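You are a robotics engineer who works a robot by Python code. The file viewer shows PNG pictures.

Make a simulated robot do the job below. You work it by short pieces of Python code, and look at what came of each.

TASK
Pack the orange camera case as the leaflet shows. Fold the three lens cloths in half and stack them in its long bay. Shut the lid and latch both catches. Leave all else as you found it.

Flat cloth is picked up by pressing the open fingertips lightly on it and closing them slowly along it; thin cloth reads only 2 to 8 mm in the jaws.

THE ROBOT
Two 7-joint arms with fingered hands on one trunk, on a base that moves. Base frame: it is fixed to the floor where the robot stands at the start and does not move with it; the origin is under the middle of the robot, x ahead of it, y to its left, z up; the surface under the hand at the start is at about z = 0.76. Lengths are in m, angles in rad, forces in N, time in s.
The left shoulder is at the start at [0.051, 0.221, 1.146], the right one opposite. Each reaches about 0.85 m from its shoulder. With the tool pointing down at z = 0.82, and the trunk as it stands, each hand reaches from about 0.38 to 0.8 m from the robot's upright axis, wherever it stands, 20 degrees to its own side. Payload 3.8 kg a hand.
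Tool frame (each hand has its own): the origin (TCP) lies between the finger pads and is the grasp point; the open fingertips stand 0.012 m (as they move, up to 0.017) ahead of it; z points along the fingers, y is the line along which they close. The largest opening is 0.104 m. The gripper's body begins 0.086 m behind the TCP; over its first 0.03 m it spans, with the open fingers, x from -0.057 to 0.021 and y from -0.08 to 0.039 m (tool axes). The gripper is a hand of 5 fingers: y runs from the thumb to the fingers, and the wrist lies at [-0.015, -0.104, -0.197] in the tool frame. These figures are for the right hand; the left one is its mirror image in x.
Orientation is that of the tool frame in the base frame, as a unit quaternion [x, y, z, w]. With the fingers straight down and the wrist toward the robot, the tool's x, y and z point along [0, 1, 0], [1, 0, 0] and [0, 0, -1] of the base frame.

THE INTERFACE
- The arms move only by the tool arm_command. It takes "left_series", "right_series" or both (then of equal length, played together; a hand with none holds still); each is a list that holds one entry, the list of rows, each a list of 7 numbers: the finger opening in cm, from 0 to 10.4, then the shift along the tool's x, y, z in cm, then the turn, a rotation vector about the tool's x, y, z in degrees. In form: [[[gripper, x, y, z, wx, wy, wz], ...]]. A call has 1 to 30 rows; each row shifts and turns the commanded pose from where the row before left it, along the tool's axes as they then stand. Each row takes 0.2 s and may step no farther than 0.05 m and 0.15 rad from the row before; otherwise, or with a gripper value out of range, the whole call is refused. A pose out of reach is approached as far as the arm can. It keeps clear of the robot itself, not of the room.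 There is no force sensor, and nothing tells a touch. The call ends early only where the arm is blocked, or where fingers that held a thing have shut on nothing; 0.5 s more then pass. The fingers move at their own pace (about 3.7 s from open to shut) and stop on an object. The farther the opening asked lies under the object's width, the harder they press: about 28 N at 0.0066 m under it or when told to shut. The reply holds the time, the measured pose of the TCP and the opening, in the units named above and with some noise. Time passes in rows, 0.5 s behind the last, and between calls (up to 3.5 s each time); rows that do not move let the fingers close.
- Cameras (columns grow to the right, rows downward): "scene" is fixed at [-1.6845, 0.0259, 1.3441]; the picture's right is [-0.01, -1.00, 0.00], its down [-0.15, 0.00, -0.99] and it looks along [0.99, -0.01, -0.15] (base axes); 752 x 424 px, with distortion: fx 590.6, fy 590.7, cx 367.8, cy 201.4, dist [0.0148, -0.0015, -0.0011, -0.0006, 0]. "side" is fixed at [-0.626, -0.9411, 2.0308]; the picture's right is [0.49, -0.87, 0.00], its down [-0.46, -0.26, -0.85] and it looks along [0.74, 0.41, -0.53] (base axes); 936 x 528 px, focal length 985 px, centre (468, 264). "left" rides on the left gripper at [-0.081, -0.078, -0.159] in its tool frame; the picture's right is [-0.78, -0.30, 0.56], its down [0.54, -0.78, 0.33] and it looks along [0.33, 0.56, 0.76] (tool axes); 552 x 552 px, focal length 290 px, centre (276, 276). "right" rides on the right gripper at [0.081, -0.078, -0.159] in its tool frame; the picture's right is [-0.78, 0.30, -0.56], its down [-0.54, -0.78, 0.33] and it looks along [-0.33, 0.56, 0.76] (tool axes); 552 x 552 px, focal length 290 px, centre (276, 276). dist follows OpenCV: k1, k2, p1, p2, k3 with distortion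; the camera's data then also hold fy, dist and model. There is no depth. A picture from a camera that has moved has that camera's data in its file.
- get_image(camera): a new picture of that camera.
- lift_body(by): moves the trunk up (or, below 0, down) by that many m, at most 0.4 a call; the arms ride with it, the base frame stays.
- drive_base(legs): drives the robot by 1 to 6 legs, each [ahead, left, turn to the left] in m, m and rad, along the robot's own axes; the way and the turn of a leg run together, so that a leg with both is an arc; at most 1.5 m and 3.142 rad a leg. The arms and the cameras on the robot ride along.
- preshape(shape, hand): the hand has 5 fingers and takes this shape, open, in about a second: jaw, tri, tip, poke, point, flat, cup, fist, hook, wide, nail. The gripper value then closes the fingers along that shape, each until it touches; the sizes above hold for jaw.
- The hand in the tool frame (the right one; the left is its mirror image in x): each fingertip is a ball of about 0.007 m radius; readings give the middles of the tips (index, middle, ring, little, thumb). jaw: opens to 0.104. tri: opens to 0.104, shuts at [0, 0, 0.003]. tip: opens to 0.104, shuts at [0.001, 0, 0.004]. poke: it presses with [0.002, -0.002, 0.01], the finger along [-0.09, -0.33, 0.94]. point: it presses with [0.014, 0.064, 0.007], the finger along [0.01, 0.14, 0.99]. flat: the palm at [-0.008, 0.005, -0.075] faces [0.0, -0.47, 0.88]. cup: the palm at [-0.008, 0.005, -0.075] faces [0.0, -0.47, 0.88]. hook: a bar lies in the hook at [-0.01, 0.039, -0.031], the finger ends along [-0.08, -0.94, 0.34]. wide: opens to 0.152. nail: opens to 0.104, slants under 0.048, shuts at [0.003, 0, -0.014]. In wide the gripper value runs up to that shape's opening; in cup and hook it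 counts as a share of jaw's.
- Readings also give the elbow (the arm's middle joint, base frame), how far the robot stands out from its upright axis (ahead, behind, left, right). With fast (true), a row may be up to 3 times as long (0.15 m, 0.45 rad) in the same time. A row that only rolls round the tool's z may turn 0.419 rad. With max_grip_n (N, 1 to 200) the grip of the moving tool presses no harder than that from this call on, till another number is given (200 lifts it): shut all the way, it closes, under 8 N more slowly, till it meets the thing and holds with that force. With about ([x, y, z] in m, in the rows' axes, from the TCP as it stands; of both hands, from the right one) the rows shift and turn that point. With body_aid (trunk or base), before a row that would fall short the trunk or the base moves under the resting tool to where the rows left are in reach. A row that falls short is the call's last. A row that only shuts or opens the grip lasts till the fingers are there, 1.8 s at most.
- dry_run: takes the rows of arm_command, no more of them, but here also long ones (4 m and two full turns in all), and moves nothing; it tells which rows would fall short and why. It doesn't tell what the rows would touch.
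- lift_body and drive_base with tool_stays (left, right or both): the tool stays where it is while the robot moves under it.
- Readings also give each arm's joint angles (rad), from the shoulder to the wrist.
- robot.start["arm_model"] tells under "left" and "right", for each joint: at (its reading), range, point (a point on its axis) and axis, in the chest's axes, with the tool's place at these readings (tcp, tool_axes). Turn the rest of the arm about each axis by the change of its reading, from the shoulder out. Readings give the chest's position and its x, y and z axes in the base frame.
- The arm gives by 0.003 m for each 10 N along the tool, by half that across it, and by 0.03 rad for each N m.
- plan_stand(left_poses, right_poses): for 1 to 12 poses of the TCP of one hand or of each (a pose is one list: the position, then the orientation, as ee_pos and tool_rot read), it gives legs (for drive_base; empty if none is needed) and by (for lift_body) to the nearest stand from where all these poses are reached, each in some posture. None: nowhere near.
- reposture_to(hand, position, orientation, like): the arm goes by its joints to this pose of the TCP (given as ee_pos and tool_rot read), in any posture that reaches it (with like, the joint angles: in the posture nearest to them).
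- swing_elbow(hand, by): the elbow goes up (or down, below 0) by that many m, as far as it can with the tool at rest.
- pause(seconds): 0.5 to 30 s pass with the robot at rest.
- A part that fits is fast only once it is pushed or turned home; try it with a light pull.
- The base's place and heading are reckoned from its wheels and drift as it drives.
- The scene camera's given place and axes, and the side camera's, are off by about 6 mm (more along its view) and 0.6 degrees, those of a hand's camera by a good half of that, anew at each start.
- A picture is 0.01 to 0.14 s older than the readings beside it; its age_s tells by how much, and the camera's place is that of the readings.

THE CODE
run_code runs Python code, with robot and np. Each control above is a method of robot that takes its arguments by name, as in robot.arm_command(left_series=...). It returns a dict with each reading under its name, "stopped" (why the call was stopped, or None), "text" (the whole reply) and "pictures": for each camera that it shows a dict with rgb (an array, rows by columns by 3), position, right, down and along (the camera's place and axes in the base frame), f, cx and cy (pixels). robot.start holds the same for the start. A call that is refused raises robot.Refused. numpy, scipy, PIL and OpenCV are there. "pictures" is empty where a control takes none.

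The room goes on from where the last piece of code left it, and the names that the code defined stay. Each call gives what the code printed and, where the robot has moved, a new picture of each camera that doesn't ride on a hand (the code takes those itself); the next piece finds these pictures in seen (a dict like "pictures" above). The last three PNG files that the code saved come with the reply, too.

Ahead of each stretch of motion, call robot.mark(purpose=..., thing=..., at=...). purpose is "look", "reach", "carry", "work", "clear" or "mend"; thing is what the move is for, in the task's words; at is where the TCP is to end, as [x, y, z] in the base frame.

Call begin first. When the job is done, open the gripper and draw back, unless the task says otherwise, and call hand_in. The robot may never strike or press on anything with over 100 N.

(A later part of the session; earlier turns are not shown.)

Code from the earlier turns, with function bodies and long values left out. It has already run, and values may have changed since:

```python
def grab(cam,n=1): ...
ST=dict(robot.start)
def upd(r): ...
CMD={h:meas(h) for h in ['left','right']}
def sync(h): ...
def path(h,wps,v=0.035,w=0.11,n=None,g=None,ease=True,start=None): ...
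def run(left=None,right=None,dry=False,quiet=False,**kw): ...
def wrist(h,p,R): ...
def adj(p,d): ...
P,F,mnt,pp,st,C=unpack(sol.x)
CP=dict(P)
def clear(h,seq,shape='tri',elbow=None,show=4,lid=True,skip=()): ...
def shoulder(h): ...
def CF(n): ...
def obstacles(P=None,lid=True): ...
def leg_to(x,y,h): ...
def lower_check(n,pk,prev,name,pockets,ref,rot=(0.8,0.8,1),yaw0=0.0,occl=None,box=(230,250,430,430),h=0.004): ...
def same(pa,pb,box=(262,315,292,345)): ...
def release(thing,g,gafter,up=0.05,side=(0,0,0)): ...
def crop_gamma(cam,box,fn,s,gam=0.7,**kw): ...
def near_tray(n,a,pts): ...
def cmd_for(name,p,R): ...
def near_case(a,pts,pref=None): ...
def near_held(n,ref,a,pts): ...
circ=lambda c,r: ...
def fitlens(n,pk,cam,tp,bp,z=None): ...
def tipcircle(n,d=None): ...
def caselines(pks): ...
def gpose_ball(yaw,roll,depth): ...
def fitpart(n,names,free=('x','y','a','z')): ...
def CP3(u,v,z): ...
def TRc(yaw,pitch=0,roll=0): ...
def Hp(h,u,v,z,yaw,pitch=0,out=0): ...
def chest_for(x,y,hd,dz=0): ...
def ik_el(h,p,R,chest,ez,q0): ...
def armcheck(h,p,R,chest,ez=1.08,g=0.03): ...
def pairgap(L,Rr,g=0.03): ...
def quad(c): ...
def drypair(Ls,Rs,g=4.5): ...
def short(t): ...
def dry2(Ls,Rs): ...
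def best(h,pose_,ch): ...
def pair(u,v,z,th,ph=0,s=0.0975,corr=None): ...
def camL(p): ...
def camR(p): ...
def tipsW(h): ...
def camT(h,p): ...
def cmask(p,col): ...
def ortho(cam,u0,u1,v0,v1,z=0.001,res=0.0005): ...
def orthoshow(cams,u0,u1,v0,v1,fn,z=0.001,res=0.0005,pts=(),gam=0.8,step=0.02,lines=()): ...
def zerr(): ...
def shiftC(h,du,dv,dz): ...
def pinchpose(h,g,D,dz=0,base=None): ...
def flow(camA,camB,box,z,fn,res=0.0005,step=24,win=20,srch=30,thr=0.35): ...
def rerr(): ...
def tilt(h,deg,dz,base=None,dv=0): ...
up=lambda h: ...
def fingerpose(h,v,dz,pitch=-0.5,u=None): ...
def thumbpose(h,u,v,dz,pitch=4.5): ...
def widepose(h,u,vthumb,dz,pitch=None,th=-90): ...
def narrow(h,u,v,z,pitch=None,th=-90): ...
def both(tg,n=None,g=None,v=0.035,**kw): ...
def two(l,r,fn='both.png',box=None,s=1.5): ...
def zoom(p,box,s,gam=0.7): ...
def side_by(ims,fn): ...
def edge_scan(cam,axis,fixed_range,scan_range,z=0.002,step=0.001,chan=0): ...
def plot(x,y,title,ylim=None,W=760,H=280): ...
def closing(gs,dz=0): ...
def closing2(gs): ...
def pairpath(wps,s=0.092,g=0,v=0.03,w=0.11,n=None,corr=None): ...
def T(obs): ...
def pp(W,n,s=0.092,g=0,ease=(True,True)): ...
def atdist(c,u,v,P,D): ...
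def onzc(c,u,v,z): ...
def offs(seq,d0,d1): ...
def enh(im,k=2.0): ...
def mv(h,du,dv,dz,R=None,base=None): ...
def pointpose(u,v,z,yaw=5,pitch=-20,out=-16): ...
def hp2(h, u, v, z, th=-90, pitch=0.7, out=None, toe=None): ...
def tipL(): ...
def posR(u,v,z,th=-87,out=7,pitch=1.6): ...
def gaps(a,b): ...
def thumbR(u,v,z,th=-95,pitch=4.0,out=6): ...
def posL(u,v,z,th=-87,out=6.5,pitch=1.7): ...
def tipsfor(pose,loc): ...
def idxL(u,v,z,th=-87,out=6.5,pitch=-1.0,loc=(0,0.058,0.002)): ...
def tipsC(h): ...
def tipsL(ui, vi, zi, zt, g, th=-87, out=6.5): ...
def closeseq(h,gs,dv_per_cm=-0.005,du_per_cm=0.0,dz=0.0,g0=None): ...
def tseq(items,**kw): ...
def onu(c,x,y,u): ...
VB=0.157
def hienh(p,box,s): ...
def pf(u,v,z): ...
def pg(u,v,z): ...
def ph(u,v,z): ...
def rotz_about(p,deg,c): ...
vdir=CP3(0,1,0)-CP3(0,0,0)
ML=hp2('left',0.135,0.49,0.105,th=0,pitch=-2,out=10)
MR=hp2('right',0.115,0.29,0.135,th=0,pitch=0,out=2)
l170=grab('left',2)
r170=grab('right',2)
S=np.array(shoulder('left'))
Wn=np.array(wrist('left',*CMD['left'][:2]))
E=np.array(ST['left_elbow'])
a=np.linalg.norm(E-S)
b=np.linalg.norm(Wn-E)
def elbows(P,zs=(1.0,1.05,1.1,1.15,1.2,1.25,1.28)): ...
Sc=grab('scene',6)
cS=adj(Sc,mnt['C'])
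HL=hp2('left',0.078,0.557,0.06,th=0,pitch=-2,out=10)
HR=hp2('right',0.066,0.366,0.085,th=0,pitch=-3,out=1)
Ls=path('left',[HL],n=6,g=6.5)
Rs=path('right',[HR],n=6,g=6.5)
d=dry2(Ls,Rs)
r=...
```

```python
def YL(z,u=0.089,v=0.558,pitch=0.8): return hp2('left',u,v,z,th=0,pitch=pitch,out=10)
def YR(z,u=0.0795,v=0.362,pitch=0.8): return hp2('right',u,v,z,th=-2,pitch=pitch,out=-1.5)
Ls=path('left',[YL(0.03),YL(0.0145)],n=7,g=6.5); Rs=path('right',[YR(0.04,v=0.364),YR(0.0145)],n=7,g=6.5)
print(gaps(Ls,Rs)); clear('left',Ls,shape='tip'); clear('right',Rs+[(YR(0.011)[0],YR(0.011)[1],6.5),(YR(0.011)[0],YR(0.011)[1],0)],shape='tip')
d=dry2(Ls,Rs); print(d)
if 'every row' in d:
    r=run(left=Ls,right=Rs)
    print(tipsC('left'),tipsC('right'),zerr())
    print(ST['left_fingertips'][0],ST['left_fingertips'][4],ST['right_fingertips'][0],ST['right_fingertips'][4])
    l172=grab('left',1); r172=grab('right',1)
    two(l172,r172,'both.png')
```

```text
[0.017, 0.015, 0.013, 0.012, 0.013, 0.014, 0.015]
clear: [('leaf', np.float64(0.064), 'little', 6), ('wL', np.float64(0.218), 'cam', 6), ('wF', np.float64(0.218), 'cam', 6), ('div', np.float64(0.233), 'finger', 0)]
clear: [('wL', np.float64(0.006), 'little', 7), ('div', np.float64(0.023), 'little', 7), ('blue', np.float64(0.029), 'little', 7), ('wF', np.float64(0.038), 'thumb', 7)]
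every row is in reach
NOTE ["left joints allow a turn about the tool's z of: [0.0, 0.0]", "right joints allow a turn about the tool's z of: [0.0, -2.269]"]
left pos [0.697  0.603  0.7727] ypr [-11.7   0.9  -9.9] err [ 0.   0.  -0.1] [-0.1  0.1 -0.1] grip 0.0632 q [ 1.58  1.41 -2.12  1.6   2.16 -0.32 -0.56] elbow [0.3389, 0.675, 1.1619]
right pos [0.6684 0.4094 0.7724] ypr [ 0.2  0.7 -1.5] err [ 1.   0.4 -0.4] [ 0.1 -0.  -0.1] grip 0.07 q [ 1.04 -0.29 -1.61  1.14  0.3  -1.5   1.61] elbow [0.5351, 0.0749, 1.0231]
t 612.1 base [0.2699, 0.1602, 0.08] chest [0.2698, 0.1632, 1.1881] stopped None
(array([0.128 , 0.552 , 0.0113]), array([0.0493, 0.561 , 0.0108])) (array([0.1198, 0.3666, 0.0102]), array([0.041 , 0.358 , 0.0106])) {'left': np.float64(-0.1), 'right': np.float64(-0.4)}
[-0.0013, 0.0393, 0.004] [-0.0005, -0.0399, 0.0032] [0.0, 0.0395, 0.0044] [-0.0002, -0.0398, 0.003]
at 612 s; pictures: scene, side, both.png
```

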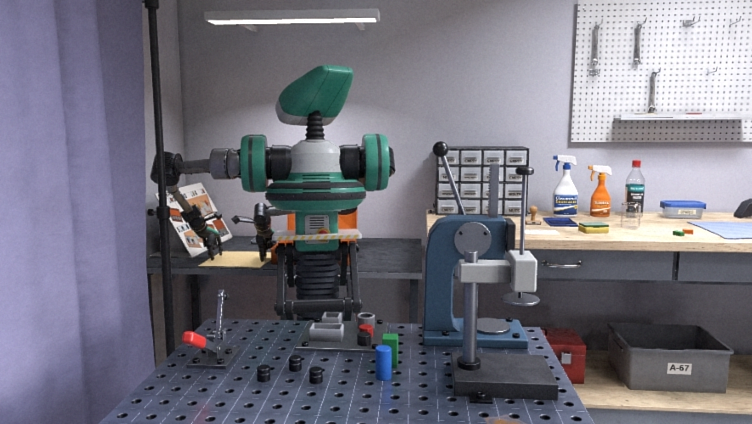

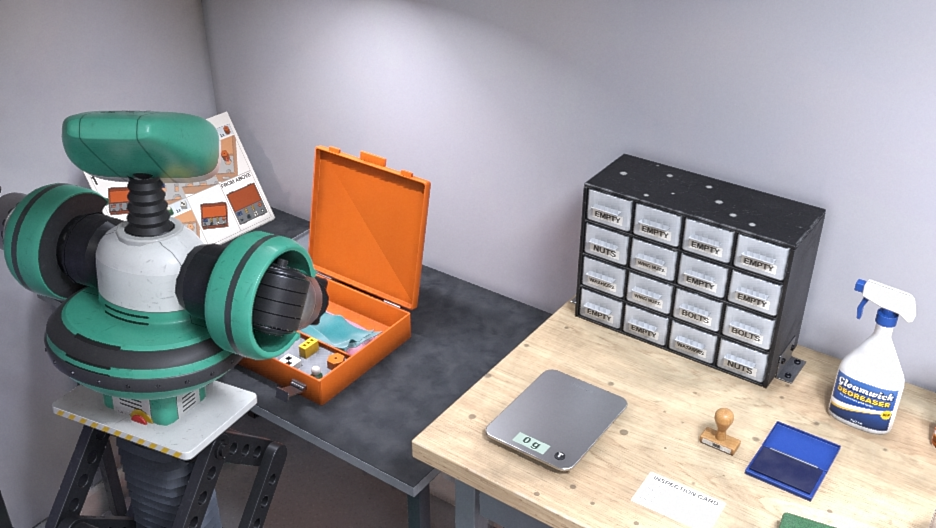

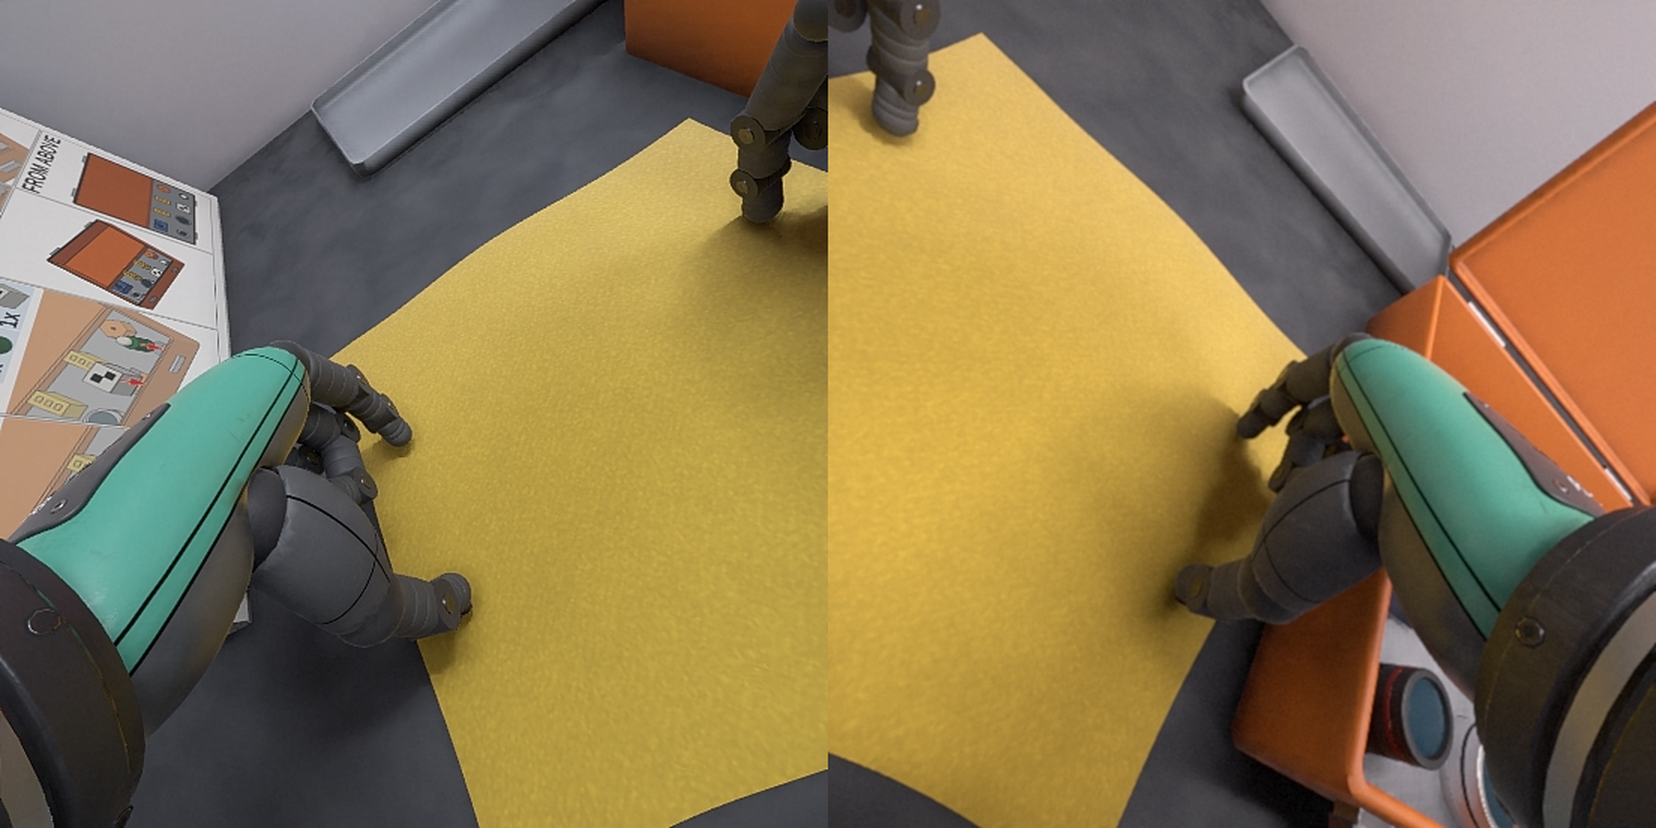

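```python
am=robot.start['arm_model']['left']
try: print([j['range'] for j in am['joints']])
except Exception as e: print(am.keys() if hasattr(am,'keys') else am)
r=run(left=path('left',[YL(0.012)],n=2,g=6.5),right=path('right',[YR(0.012)],n=2,g=6.5),quiet=True)
print(tipsC('left'),tipsC('right'),zerr(),rerr())
print(ST['left_fingertips'][0],ST['left_fingertips'][4],ST['right_fingertips'][0],ST['right_fingertips'][4])
l173=grab('left',2); r173=grab('right',2)
side_by([zoom(l173,(230,250,340,440),4),zoom(l173,(450,80,552,180),4),zoom(r173,(210,250,320,440),4),zoom(r173,(0,20,100,120),4)],'z.png')
```

```text
dict_keys(['at', 'range', 'point', 'axis', 'slides', 'tcp', 'tool_axes'])
NOTE ["left joints allow a turn about the tool's z of: [0.0, 0.0]", "right joints allow a turn about the tool's z of: [0.0, -2.269]"]
(array([0.1283, 0.552 , 0.0099]), array([0.0496, 0.5609, 0.0096])) (array([0.1189, 0.3661, 0.0086]), array([0.0401, 0.3575, 0.0091])) {'left': np.float64(1.1), 'right': np.float64(0.5)} {'left': [0.08, 0.13, -0.24], 'right': [0.15, -0.12, -0.07]}
[-0.0013, 0.0393, 0.004] [-0.0005, -0.0399, 0.0032] [0.0, 0.0395, 0.0044] [-0.0002, -0.0398, 0.003]
at 613 s; pictures: scene, side, z.png
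```

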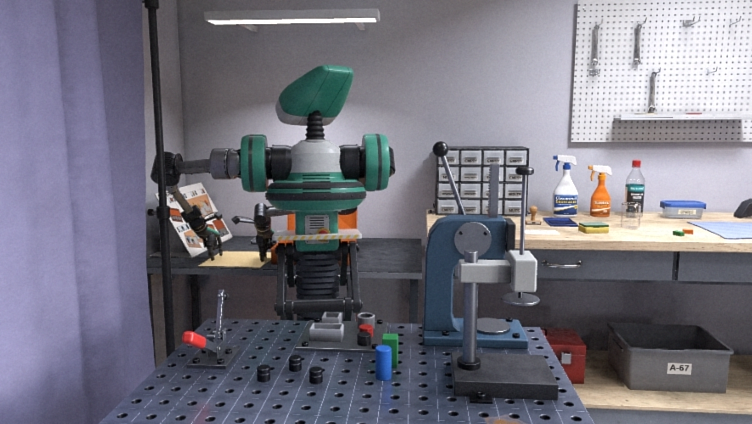

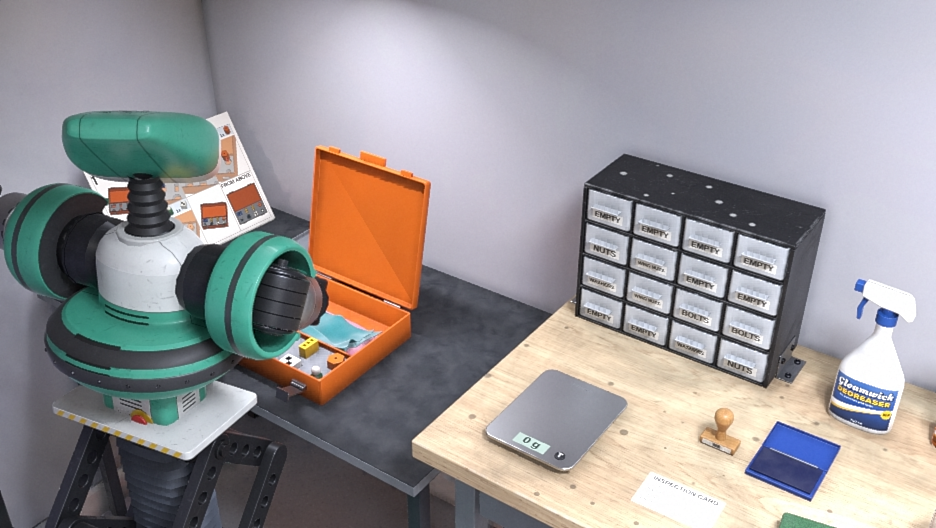

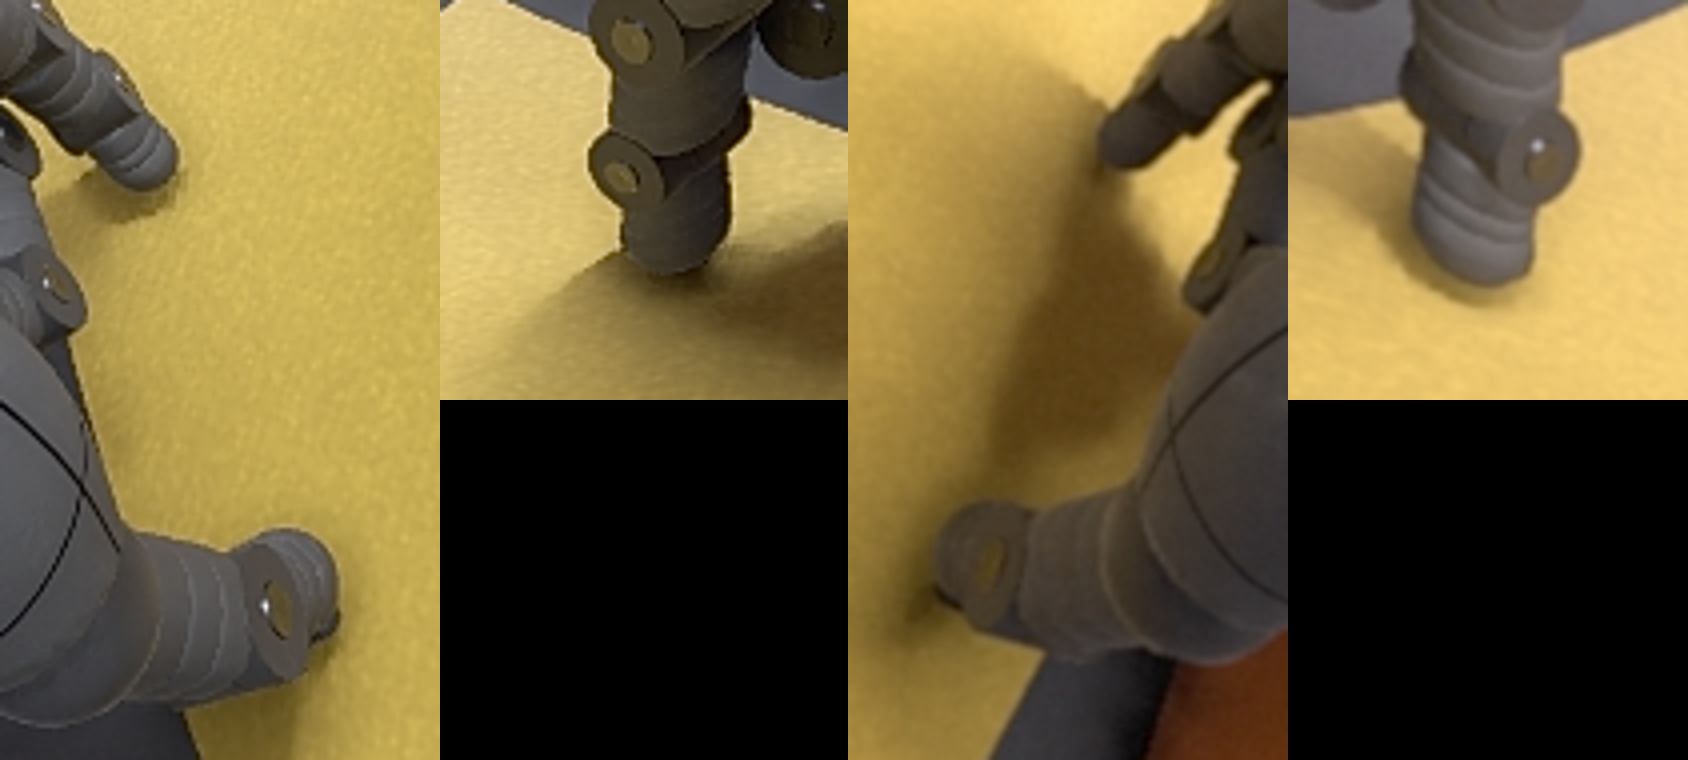

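```python
print(am['range'])
r=run(left=path('left',[YL(0.0105)],n=1,g=6.5),right=path('right',[YR(0.0105)],n=1,g=6.5),quiet=True)
print(tipsC('left'),tipsC('right'),zerr(),rerr())
print(ST['left_fingertips'][0],ST['left_fingertips'][4],ST['right_fingertips'][0],ST['right_fingertips'][4])
l174=grab('left',2); r174=grab('right',2)
side_by([zoom(l174,(230,250,340,440),4),zoom(l174,(450,80,552,180),4),zoom(r174,(210,250,320,440),4),zoom(r174,(0,20,100,120),4)],'z.png')
```

```text
[[-1.15192, 2.96706], [-0.40143, 2.56563], [-2.56563, 2.56563], [0.03491, 2.51327], [-2.86234, 2.86234], [-2.00713, 2.00713], [-3.00197, 3.00197]]
NOTE ["left joints allow a turn about the tool's z of: [0.0, 0.0]", "right joints allow a turn about the tool's z of: [0.0, -2.269]"]
(array([0.1295, 0.5525, 0.0101]), array([0.0498, 0.5616, 0.0103])) (array([0.1192, 0.3661, 0.0081]), array([0.0428, 0.3577, 0.0081])) {'left': np.float64(2.9), 'right': np.float64(1.6)} {'left': [0.24, 0.11, -0.25], 'right': [0.31, -0.12, -0.07]}
[-0.0013, 0.0393, 0.004] [-0.0005, -0.0409, 0.0029] [0.0, 0.0395, 0.0044] [-0.0003, -0.0374, 0.0037]
at 614 s; pictures: scene, side, z.png
```

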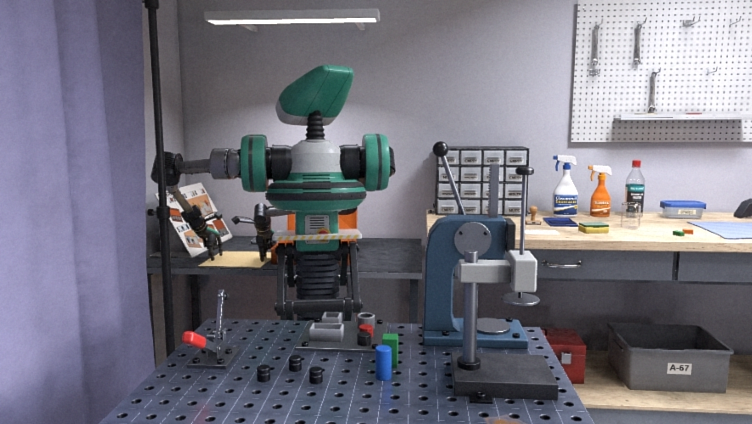

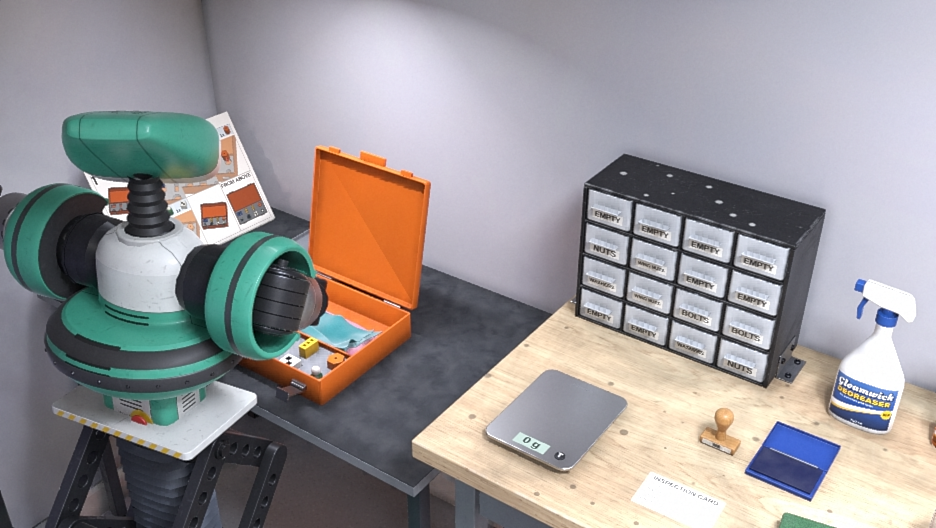

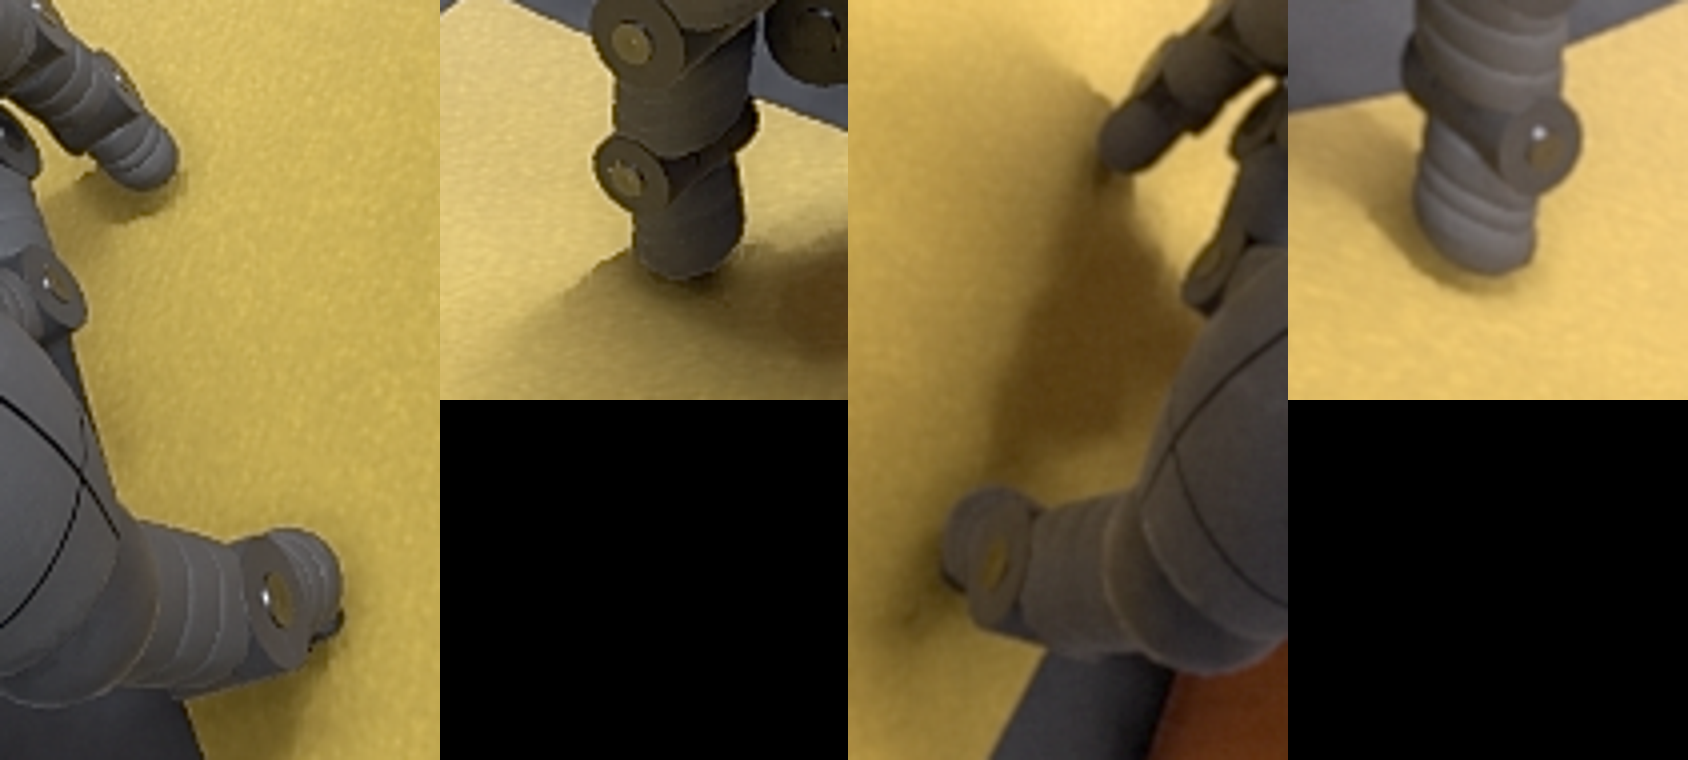

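```python
robot.mark(purpose='work',thing='yellow lens cloth',at=[float(x) for x in YL(0.012)[0]])
r=run(left=path('left',[YL(0.0120,pitch=0.0)],n=2,g=6.5),right=path('right',[YR(0.0113,pitch=0.5)],n=2,g=6.5),quiet=True)
print(tipsC('left'),tipsC('right'),zerr(),rerr())
print(ST['left_fingertips'][0],ST['left_fingertips'][4],ST['right_fingertips'][0],ST['right_fingertips'][4])
l175=grab('left',1); r175=grab('right',1)
gs=[6.1,5.7,5.3,4.9]
r=run(left=closeseq('left',gs,dv_per_cm=0),right=closeseq('right',gs,dv_per_cm=0),quiet=True)
print(tipsC('left'),tipsC('right'),zerr(),rerr())
print(ST['left_fingertips'][0],ST['left_fingertips'][4],ST['right_fingertips'][0],ST['right_fingertips'][4])
l176=grab('left',1); r176=grab('right',1)
two(l176,r176,'both.png')
```

```text
NOTE ["left joints allow a turn about the tool's z of: [0.0, 0.0]", "right joints allow a turn about the tool's z of: [0.0, -2.269]"]
(array([0.1291, 0.5538, 0.0092]), array([0.0486, 0.5624, 0.01  ])) (array([0.1194, 0.3658, 0.0087]), array([0.0402, 0.3573, 0.0086])) {'left': np.float64(1.0), 'right': np.float64(0.9)} {'left': [-0.07, 0.06, -0.16], 'right': [-0.15, -0.12, 0.02]}
[0.0004, 0.0398, 0.0038] [0.0007, -0.0412, 0.0029] [-0.0001, 0.0383, 0.004] [-0.0003, -0.0413, 0.0032]
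NOTE ["left joints allow a turn about the tool's z of: [0.0, 0.0]", "right joints allow a turn about the tool's z of: [0.0, -2.269]"]
(array([0.0988, 0.5549, 0.0129]), array([0.0827, 0.5582, 0.0126])) (array([0.1124, 0.3648, 0.009 ]), array([0.0548, 0.3594, 0.0092])) {'left': np.float64(0.0), 'right': np.float64(1.1)} {'left': [-0.16, -0.01, -0.15], 'right': [-0.23, -0.04, -0.06]}
[-0.0023, 0.0098, -0.0005] [-0.0006, -0.0065, -0.0005] [-0.0007, 0.0306, 0.0038] [0.0, -0.0273, 0.0029]
at 618 s; pictures: scene, side, both.png
```

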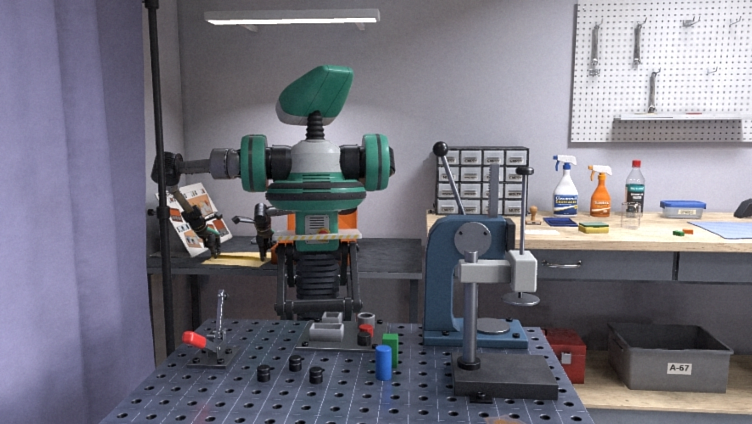

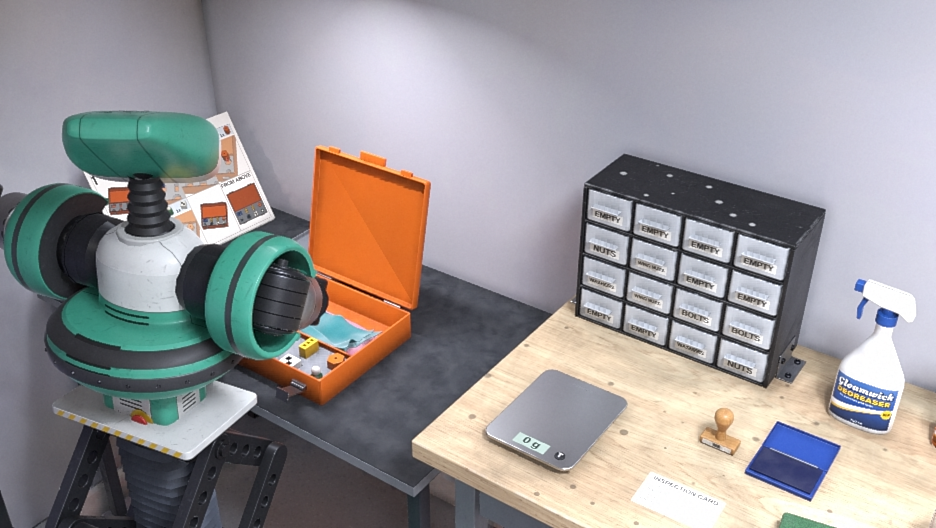

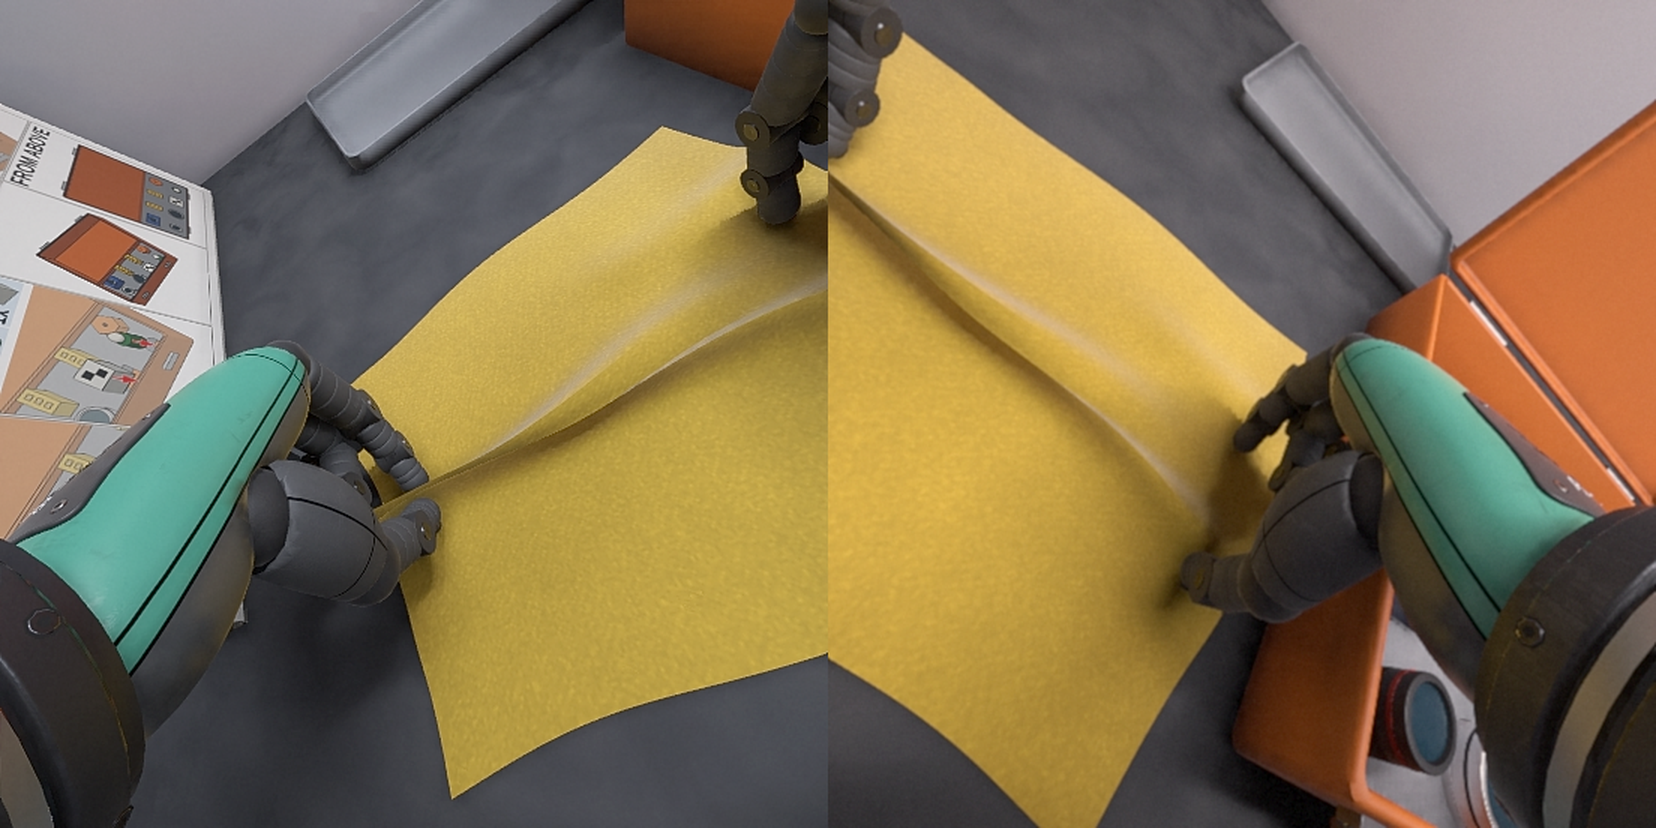

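```python
l177=grab('left',1); r177=grab('right',1)
side_by([zoom(l177,(220,250,400,430),4.2),zoom(r177,(160,250,340,430),4.2)],'z.png')
orthoshow([camT('left',l177),camT('right',r177)],-0.09,0.25,0.28,0.66,'ortho.png',z=0.002,res=0.00055)
print(ST['left_grip_width'],ST['right_grip_width'])
```

```text
0.0245 0.0418
at 618 s; pictures: z.png, ortho.png
```

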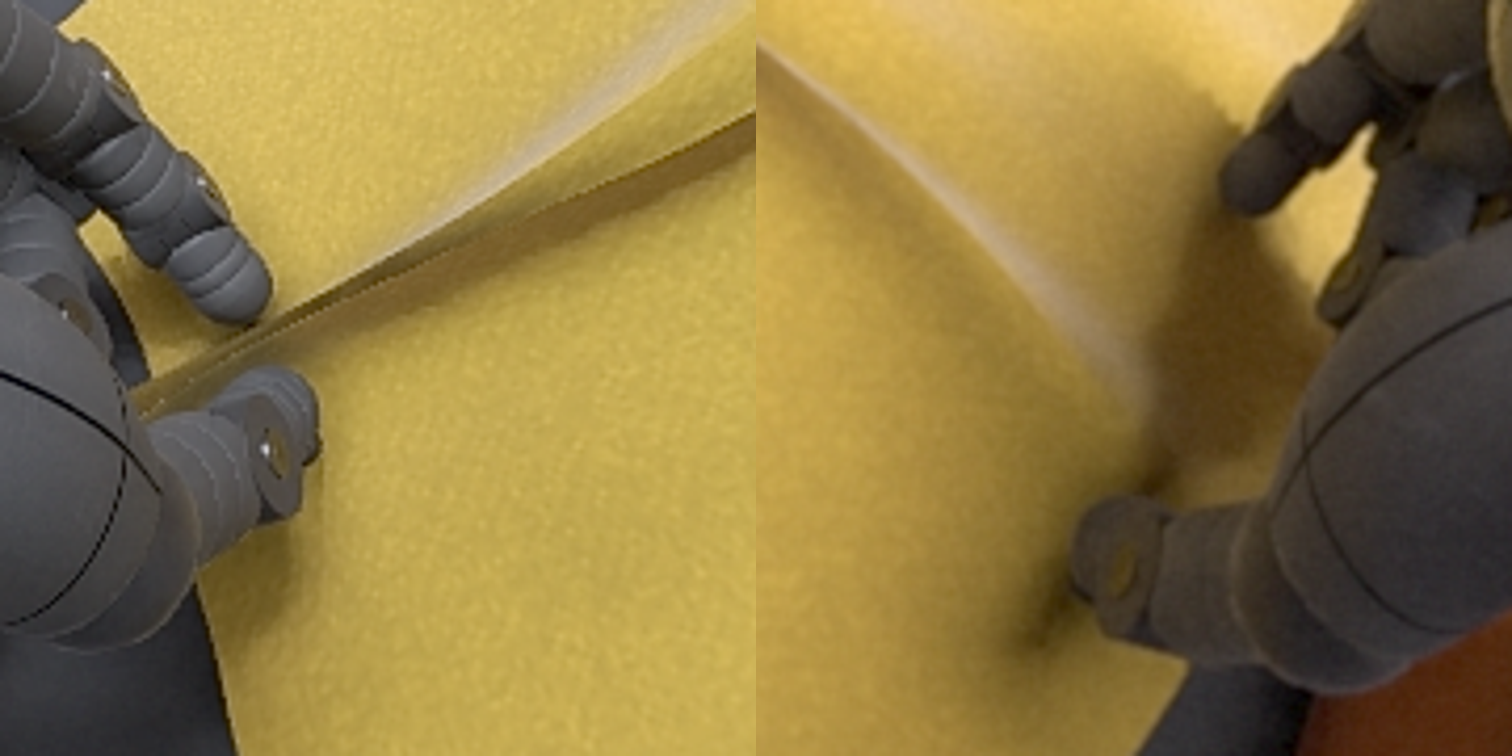

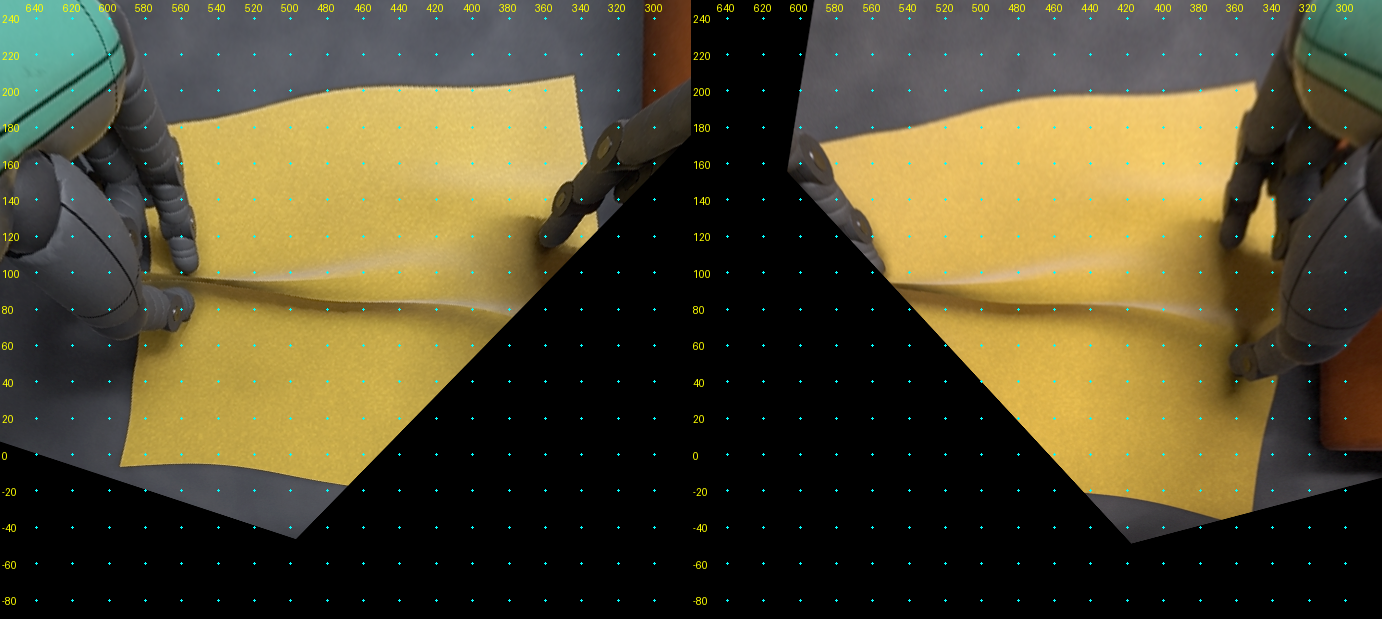

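```python
gR=[4.3,3.8,3.3,2.8,2.3,1.8,1.3,0.8,0.3,0,0]
gL=[2.4,2.4,2.4,2.4,2.3,1.8,1.3,0.8,0.3,0,0]
Ls=closeseq('left',gL,dv_per_cm=0,dz=[0,0,0,0,0,0,0,0.0003,0.0006,0.001,0.001])
Rs=closeseq('right',gR,dv_per_cm=0,du_per_cm=-0.0004,dz=[0,0,0,0,0,0.0003,0.0006,0.001,0.0013,0.0016,0.0016])
r=run(left=Ls,right=Rs)
print(tipsC('left'),tipsC('right'),zerr())
print(ST['left_fingertips'][0],ST['left_fingertips'][4],ST['right_fingertips'][0],ST['right_fingertips'][4])
l178=grab('left',1); r178=grab('right',1)
two(l178,r178,'both.png')
```

```text
NOTE ["left joints allow a turn about the tool's z of: [0.0, 0.0]", "right joints allow a turn about the tool's z of: [0.0, -2.269]"]
left pos [0.6971 0.6032 0.7717] ypr [-11.7   0.1 -10. ] err [0.1 0.2 0.4] [-0.2 -0.  -0.1] grip 0.0078 q [ 1.58  1.4  -2.13  1.59  2.14 -0.34 -0.54] elbow [0.342, 0.6751, 1.162]
right pos [0.6658 0.4092 0.7714] ypr [ 0.2  0.7 -1.5] err [ 0.4 -0.   0.2] [-0.2 -0.  -0.1] grip 0.0088 q [ 1.03 -0.29 -1.61  1.15  0.29 -1.5   1.62] elbow [0.5341, 0.075, 1.021]
t 623.5 base [0.2699, 0.1602, 0.08] chest [0.27, 0.163, 1.1882] stopped None
(array([0.0974, 0.5554, 0.011 ]), array([0.0828, 0.5587, 0.0122])) (array([0.0846, 0.3647, 0.0114]), array([0.0692, 0.3611, 0.0107])) {'left': np.float64(0.4), 'right': np.float64(0.2)}
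[-0.0015, 0.0085, 0.0027] [0.0, -0.0063, 0.0012] [0.002, 0.0069, 0.0018] [0.0001, -0.0088, 0.0023]
at 623 s; pictures: scene, side, both.png
```

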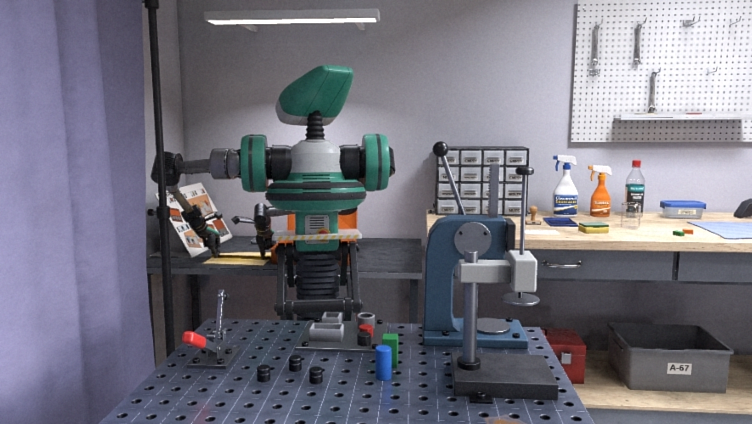

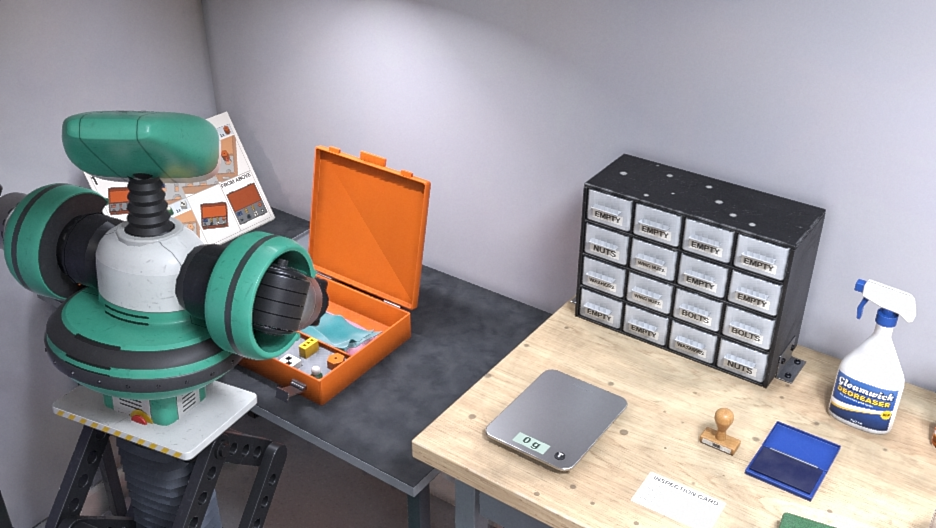

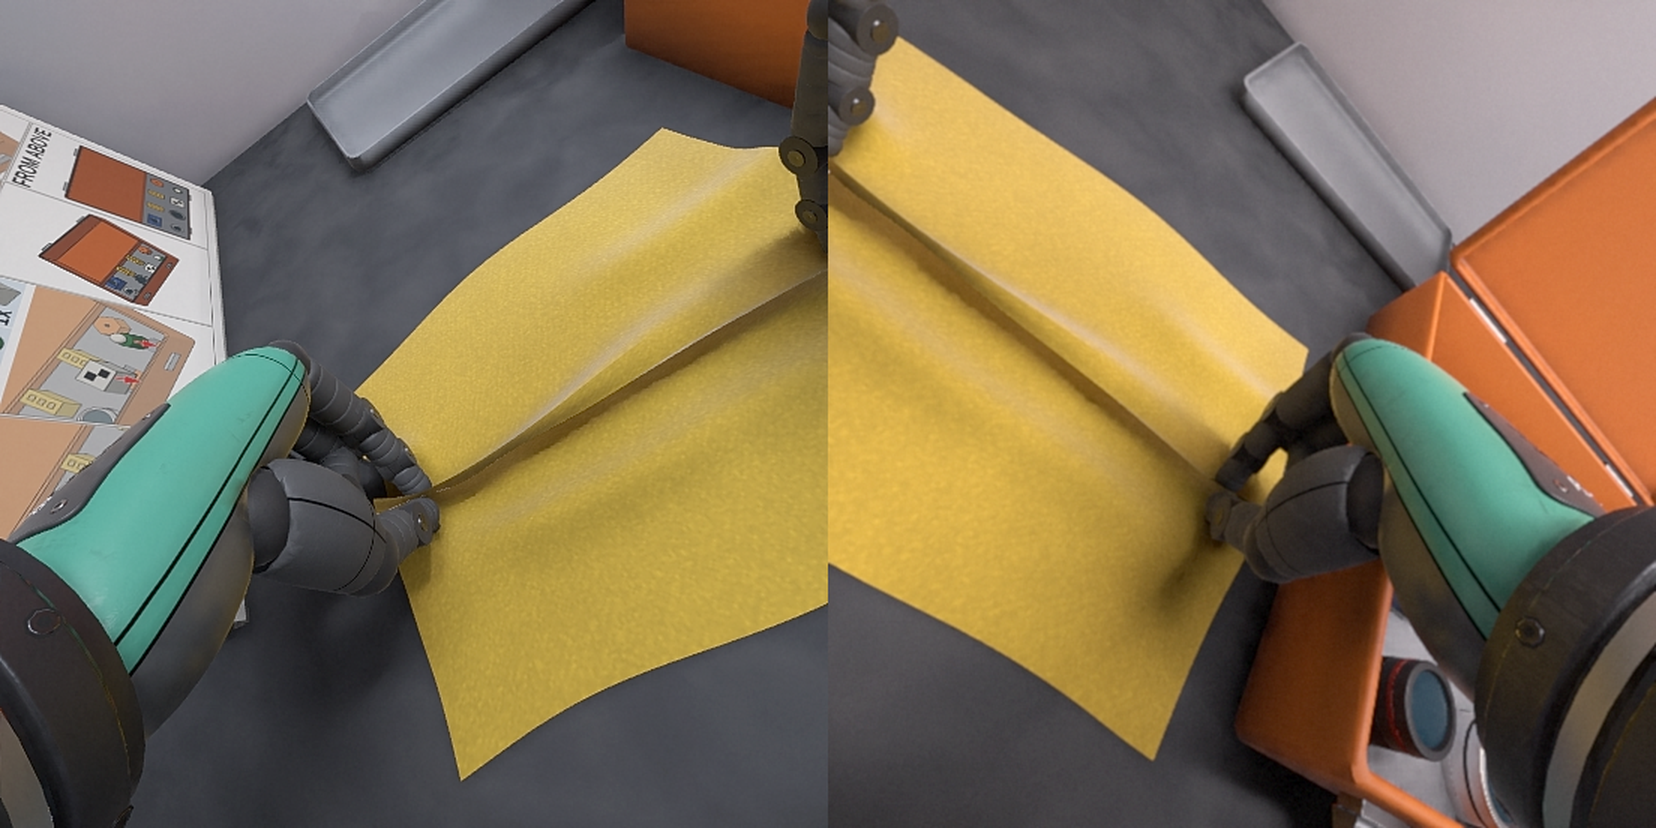

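```python
S_Y=0.0975
robot.mark(purpose='carry',thing='yellow lens cloth',at=[float(x) for x in pair(0.15,VB,0.06,0,9,s=S_Y)[1][0]])
W=[(0.092,0.458,0.085,-3,0),(0.115,0.445,0.165,-1,0)]
Ls=path('left',[YL(0.04,u=0.091,pitch=0)]+[pair(*w,s=S_Y)[0] for w in W],n=12,g=0)
Rs=path('right',[YR(0.04,u=0.079,v=0.363,pitch=0.4)]+[pair(*w,s=S_Y)[1] for w in W],n=12,g=0)
print(gaps(Ls,Rs)); clear('left',Ls,shape='tip'); clear('right',Rs,shape='tip')
print([round(float(np.linalg.norm(a[0]-b[0])),4) for a,b in zip(Ls,Rs)])
d=dry2(Ls,Rs); print(d)
if 'every row' in d:
    r=run(left=Ls,right=Rs,max_grip_n=12)
    print(ST['left_fingertips'][0],ST['left_fingertips'][4],ST['right_fingertips'][0],ST['right_fingertips'][4])
    l179=grab('left',1); r179=grab('right',1)
    two(l179,r179,'both.png')
```

```text
[0.015, 0.015, 0.017, 0.02, 0.024, 0.027, 0.027, 0.027, 0.027, 0.027, 0.027, 0.027]
clear: [('leaf', np.float64(0.067), 'little', 0), ('wF', np.float64(0.222), 'cam', 0), ('wL', np.float64(0.222), 'cam', 0), ('div', np.float64(0.238), 'finger', 2)]
clear: [('wL', np.float64(0.011), 'little', 0), ('div', np.float64(0.032), 'little', 0), ('blue', np.float64(0.034), 'little', 0), ('wF', np.float64(0.049), 'palm', 0)]
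[0.1959, 0.1954, 0.1953, 0.1955, 0.1957, 0.1959, 0.1959, 0.196, 0.1959, 0.1959, 0.1958, 0.1958]
every row is in reach
NOTE ["left joints allow a turn about the tool's z of: [2.618, -3.142]", "right joints allow a turn about the tool's z of: [0.698, -2.618]"]
left pos [0.7222 0.5852 0.9262] ypr [-13.    0.1  -7.1] err [-0.8  0.1 -0.5] [-0.1 -0.1  0.1] grip 0.0051 q [ 1.86  1.54 -1.94  1.81  1.71 -0.75 -0.08] elbow [0.3061, 0.68, 1.18]
right pos [0.7    0.3904 0.9261] ypr [ 1.1 -0.3  5.2] err [ 0.5 -0.4 -0.7] [ 0.3 -0.3  0.1] grip 0.0054 q [ 1.41 -0.1  -1.52  1.5   0.66 -1.6   1.65] elbow [0.5999, 0.0271, 1.1101]
t 626.3 base [0.2699, 0.1602, 0.08] chest [0.2705, 0.1633, 1.1871] stopped None
[-0.0029, 0.0084, 0.0028] [-0.0003, -0.0066, 0.0022] [0.0028, 0.0081, 0.0035] [-0.0006, -0.0068, 0.0019]
at 627 s; pictures: scene, side, both.png
```

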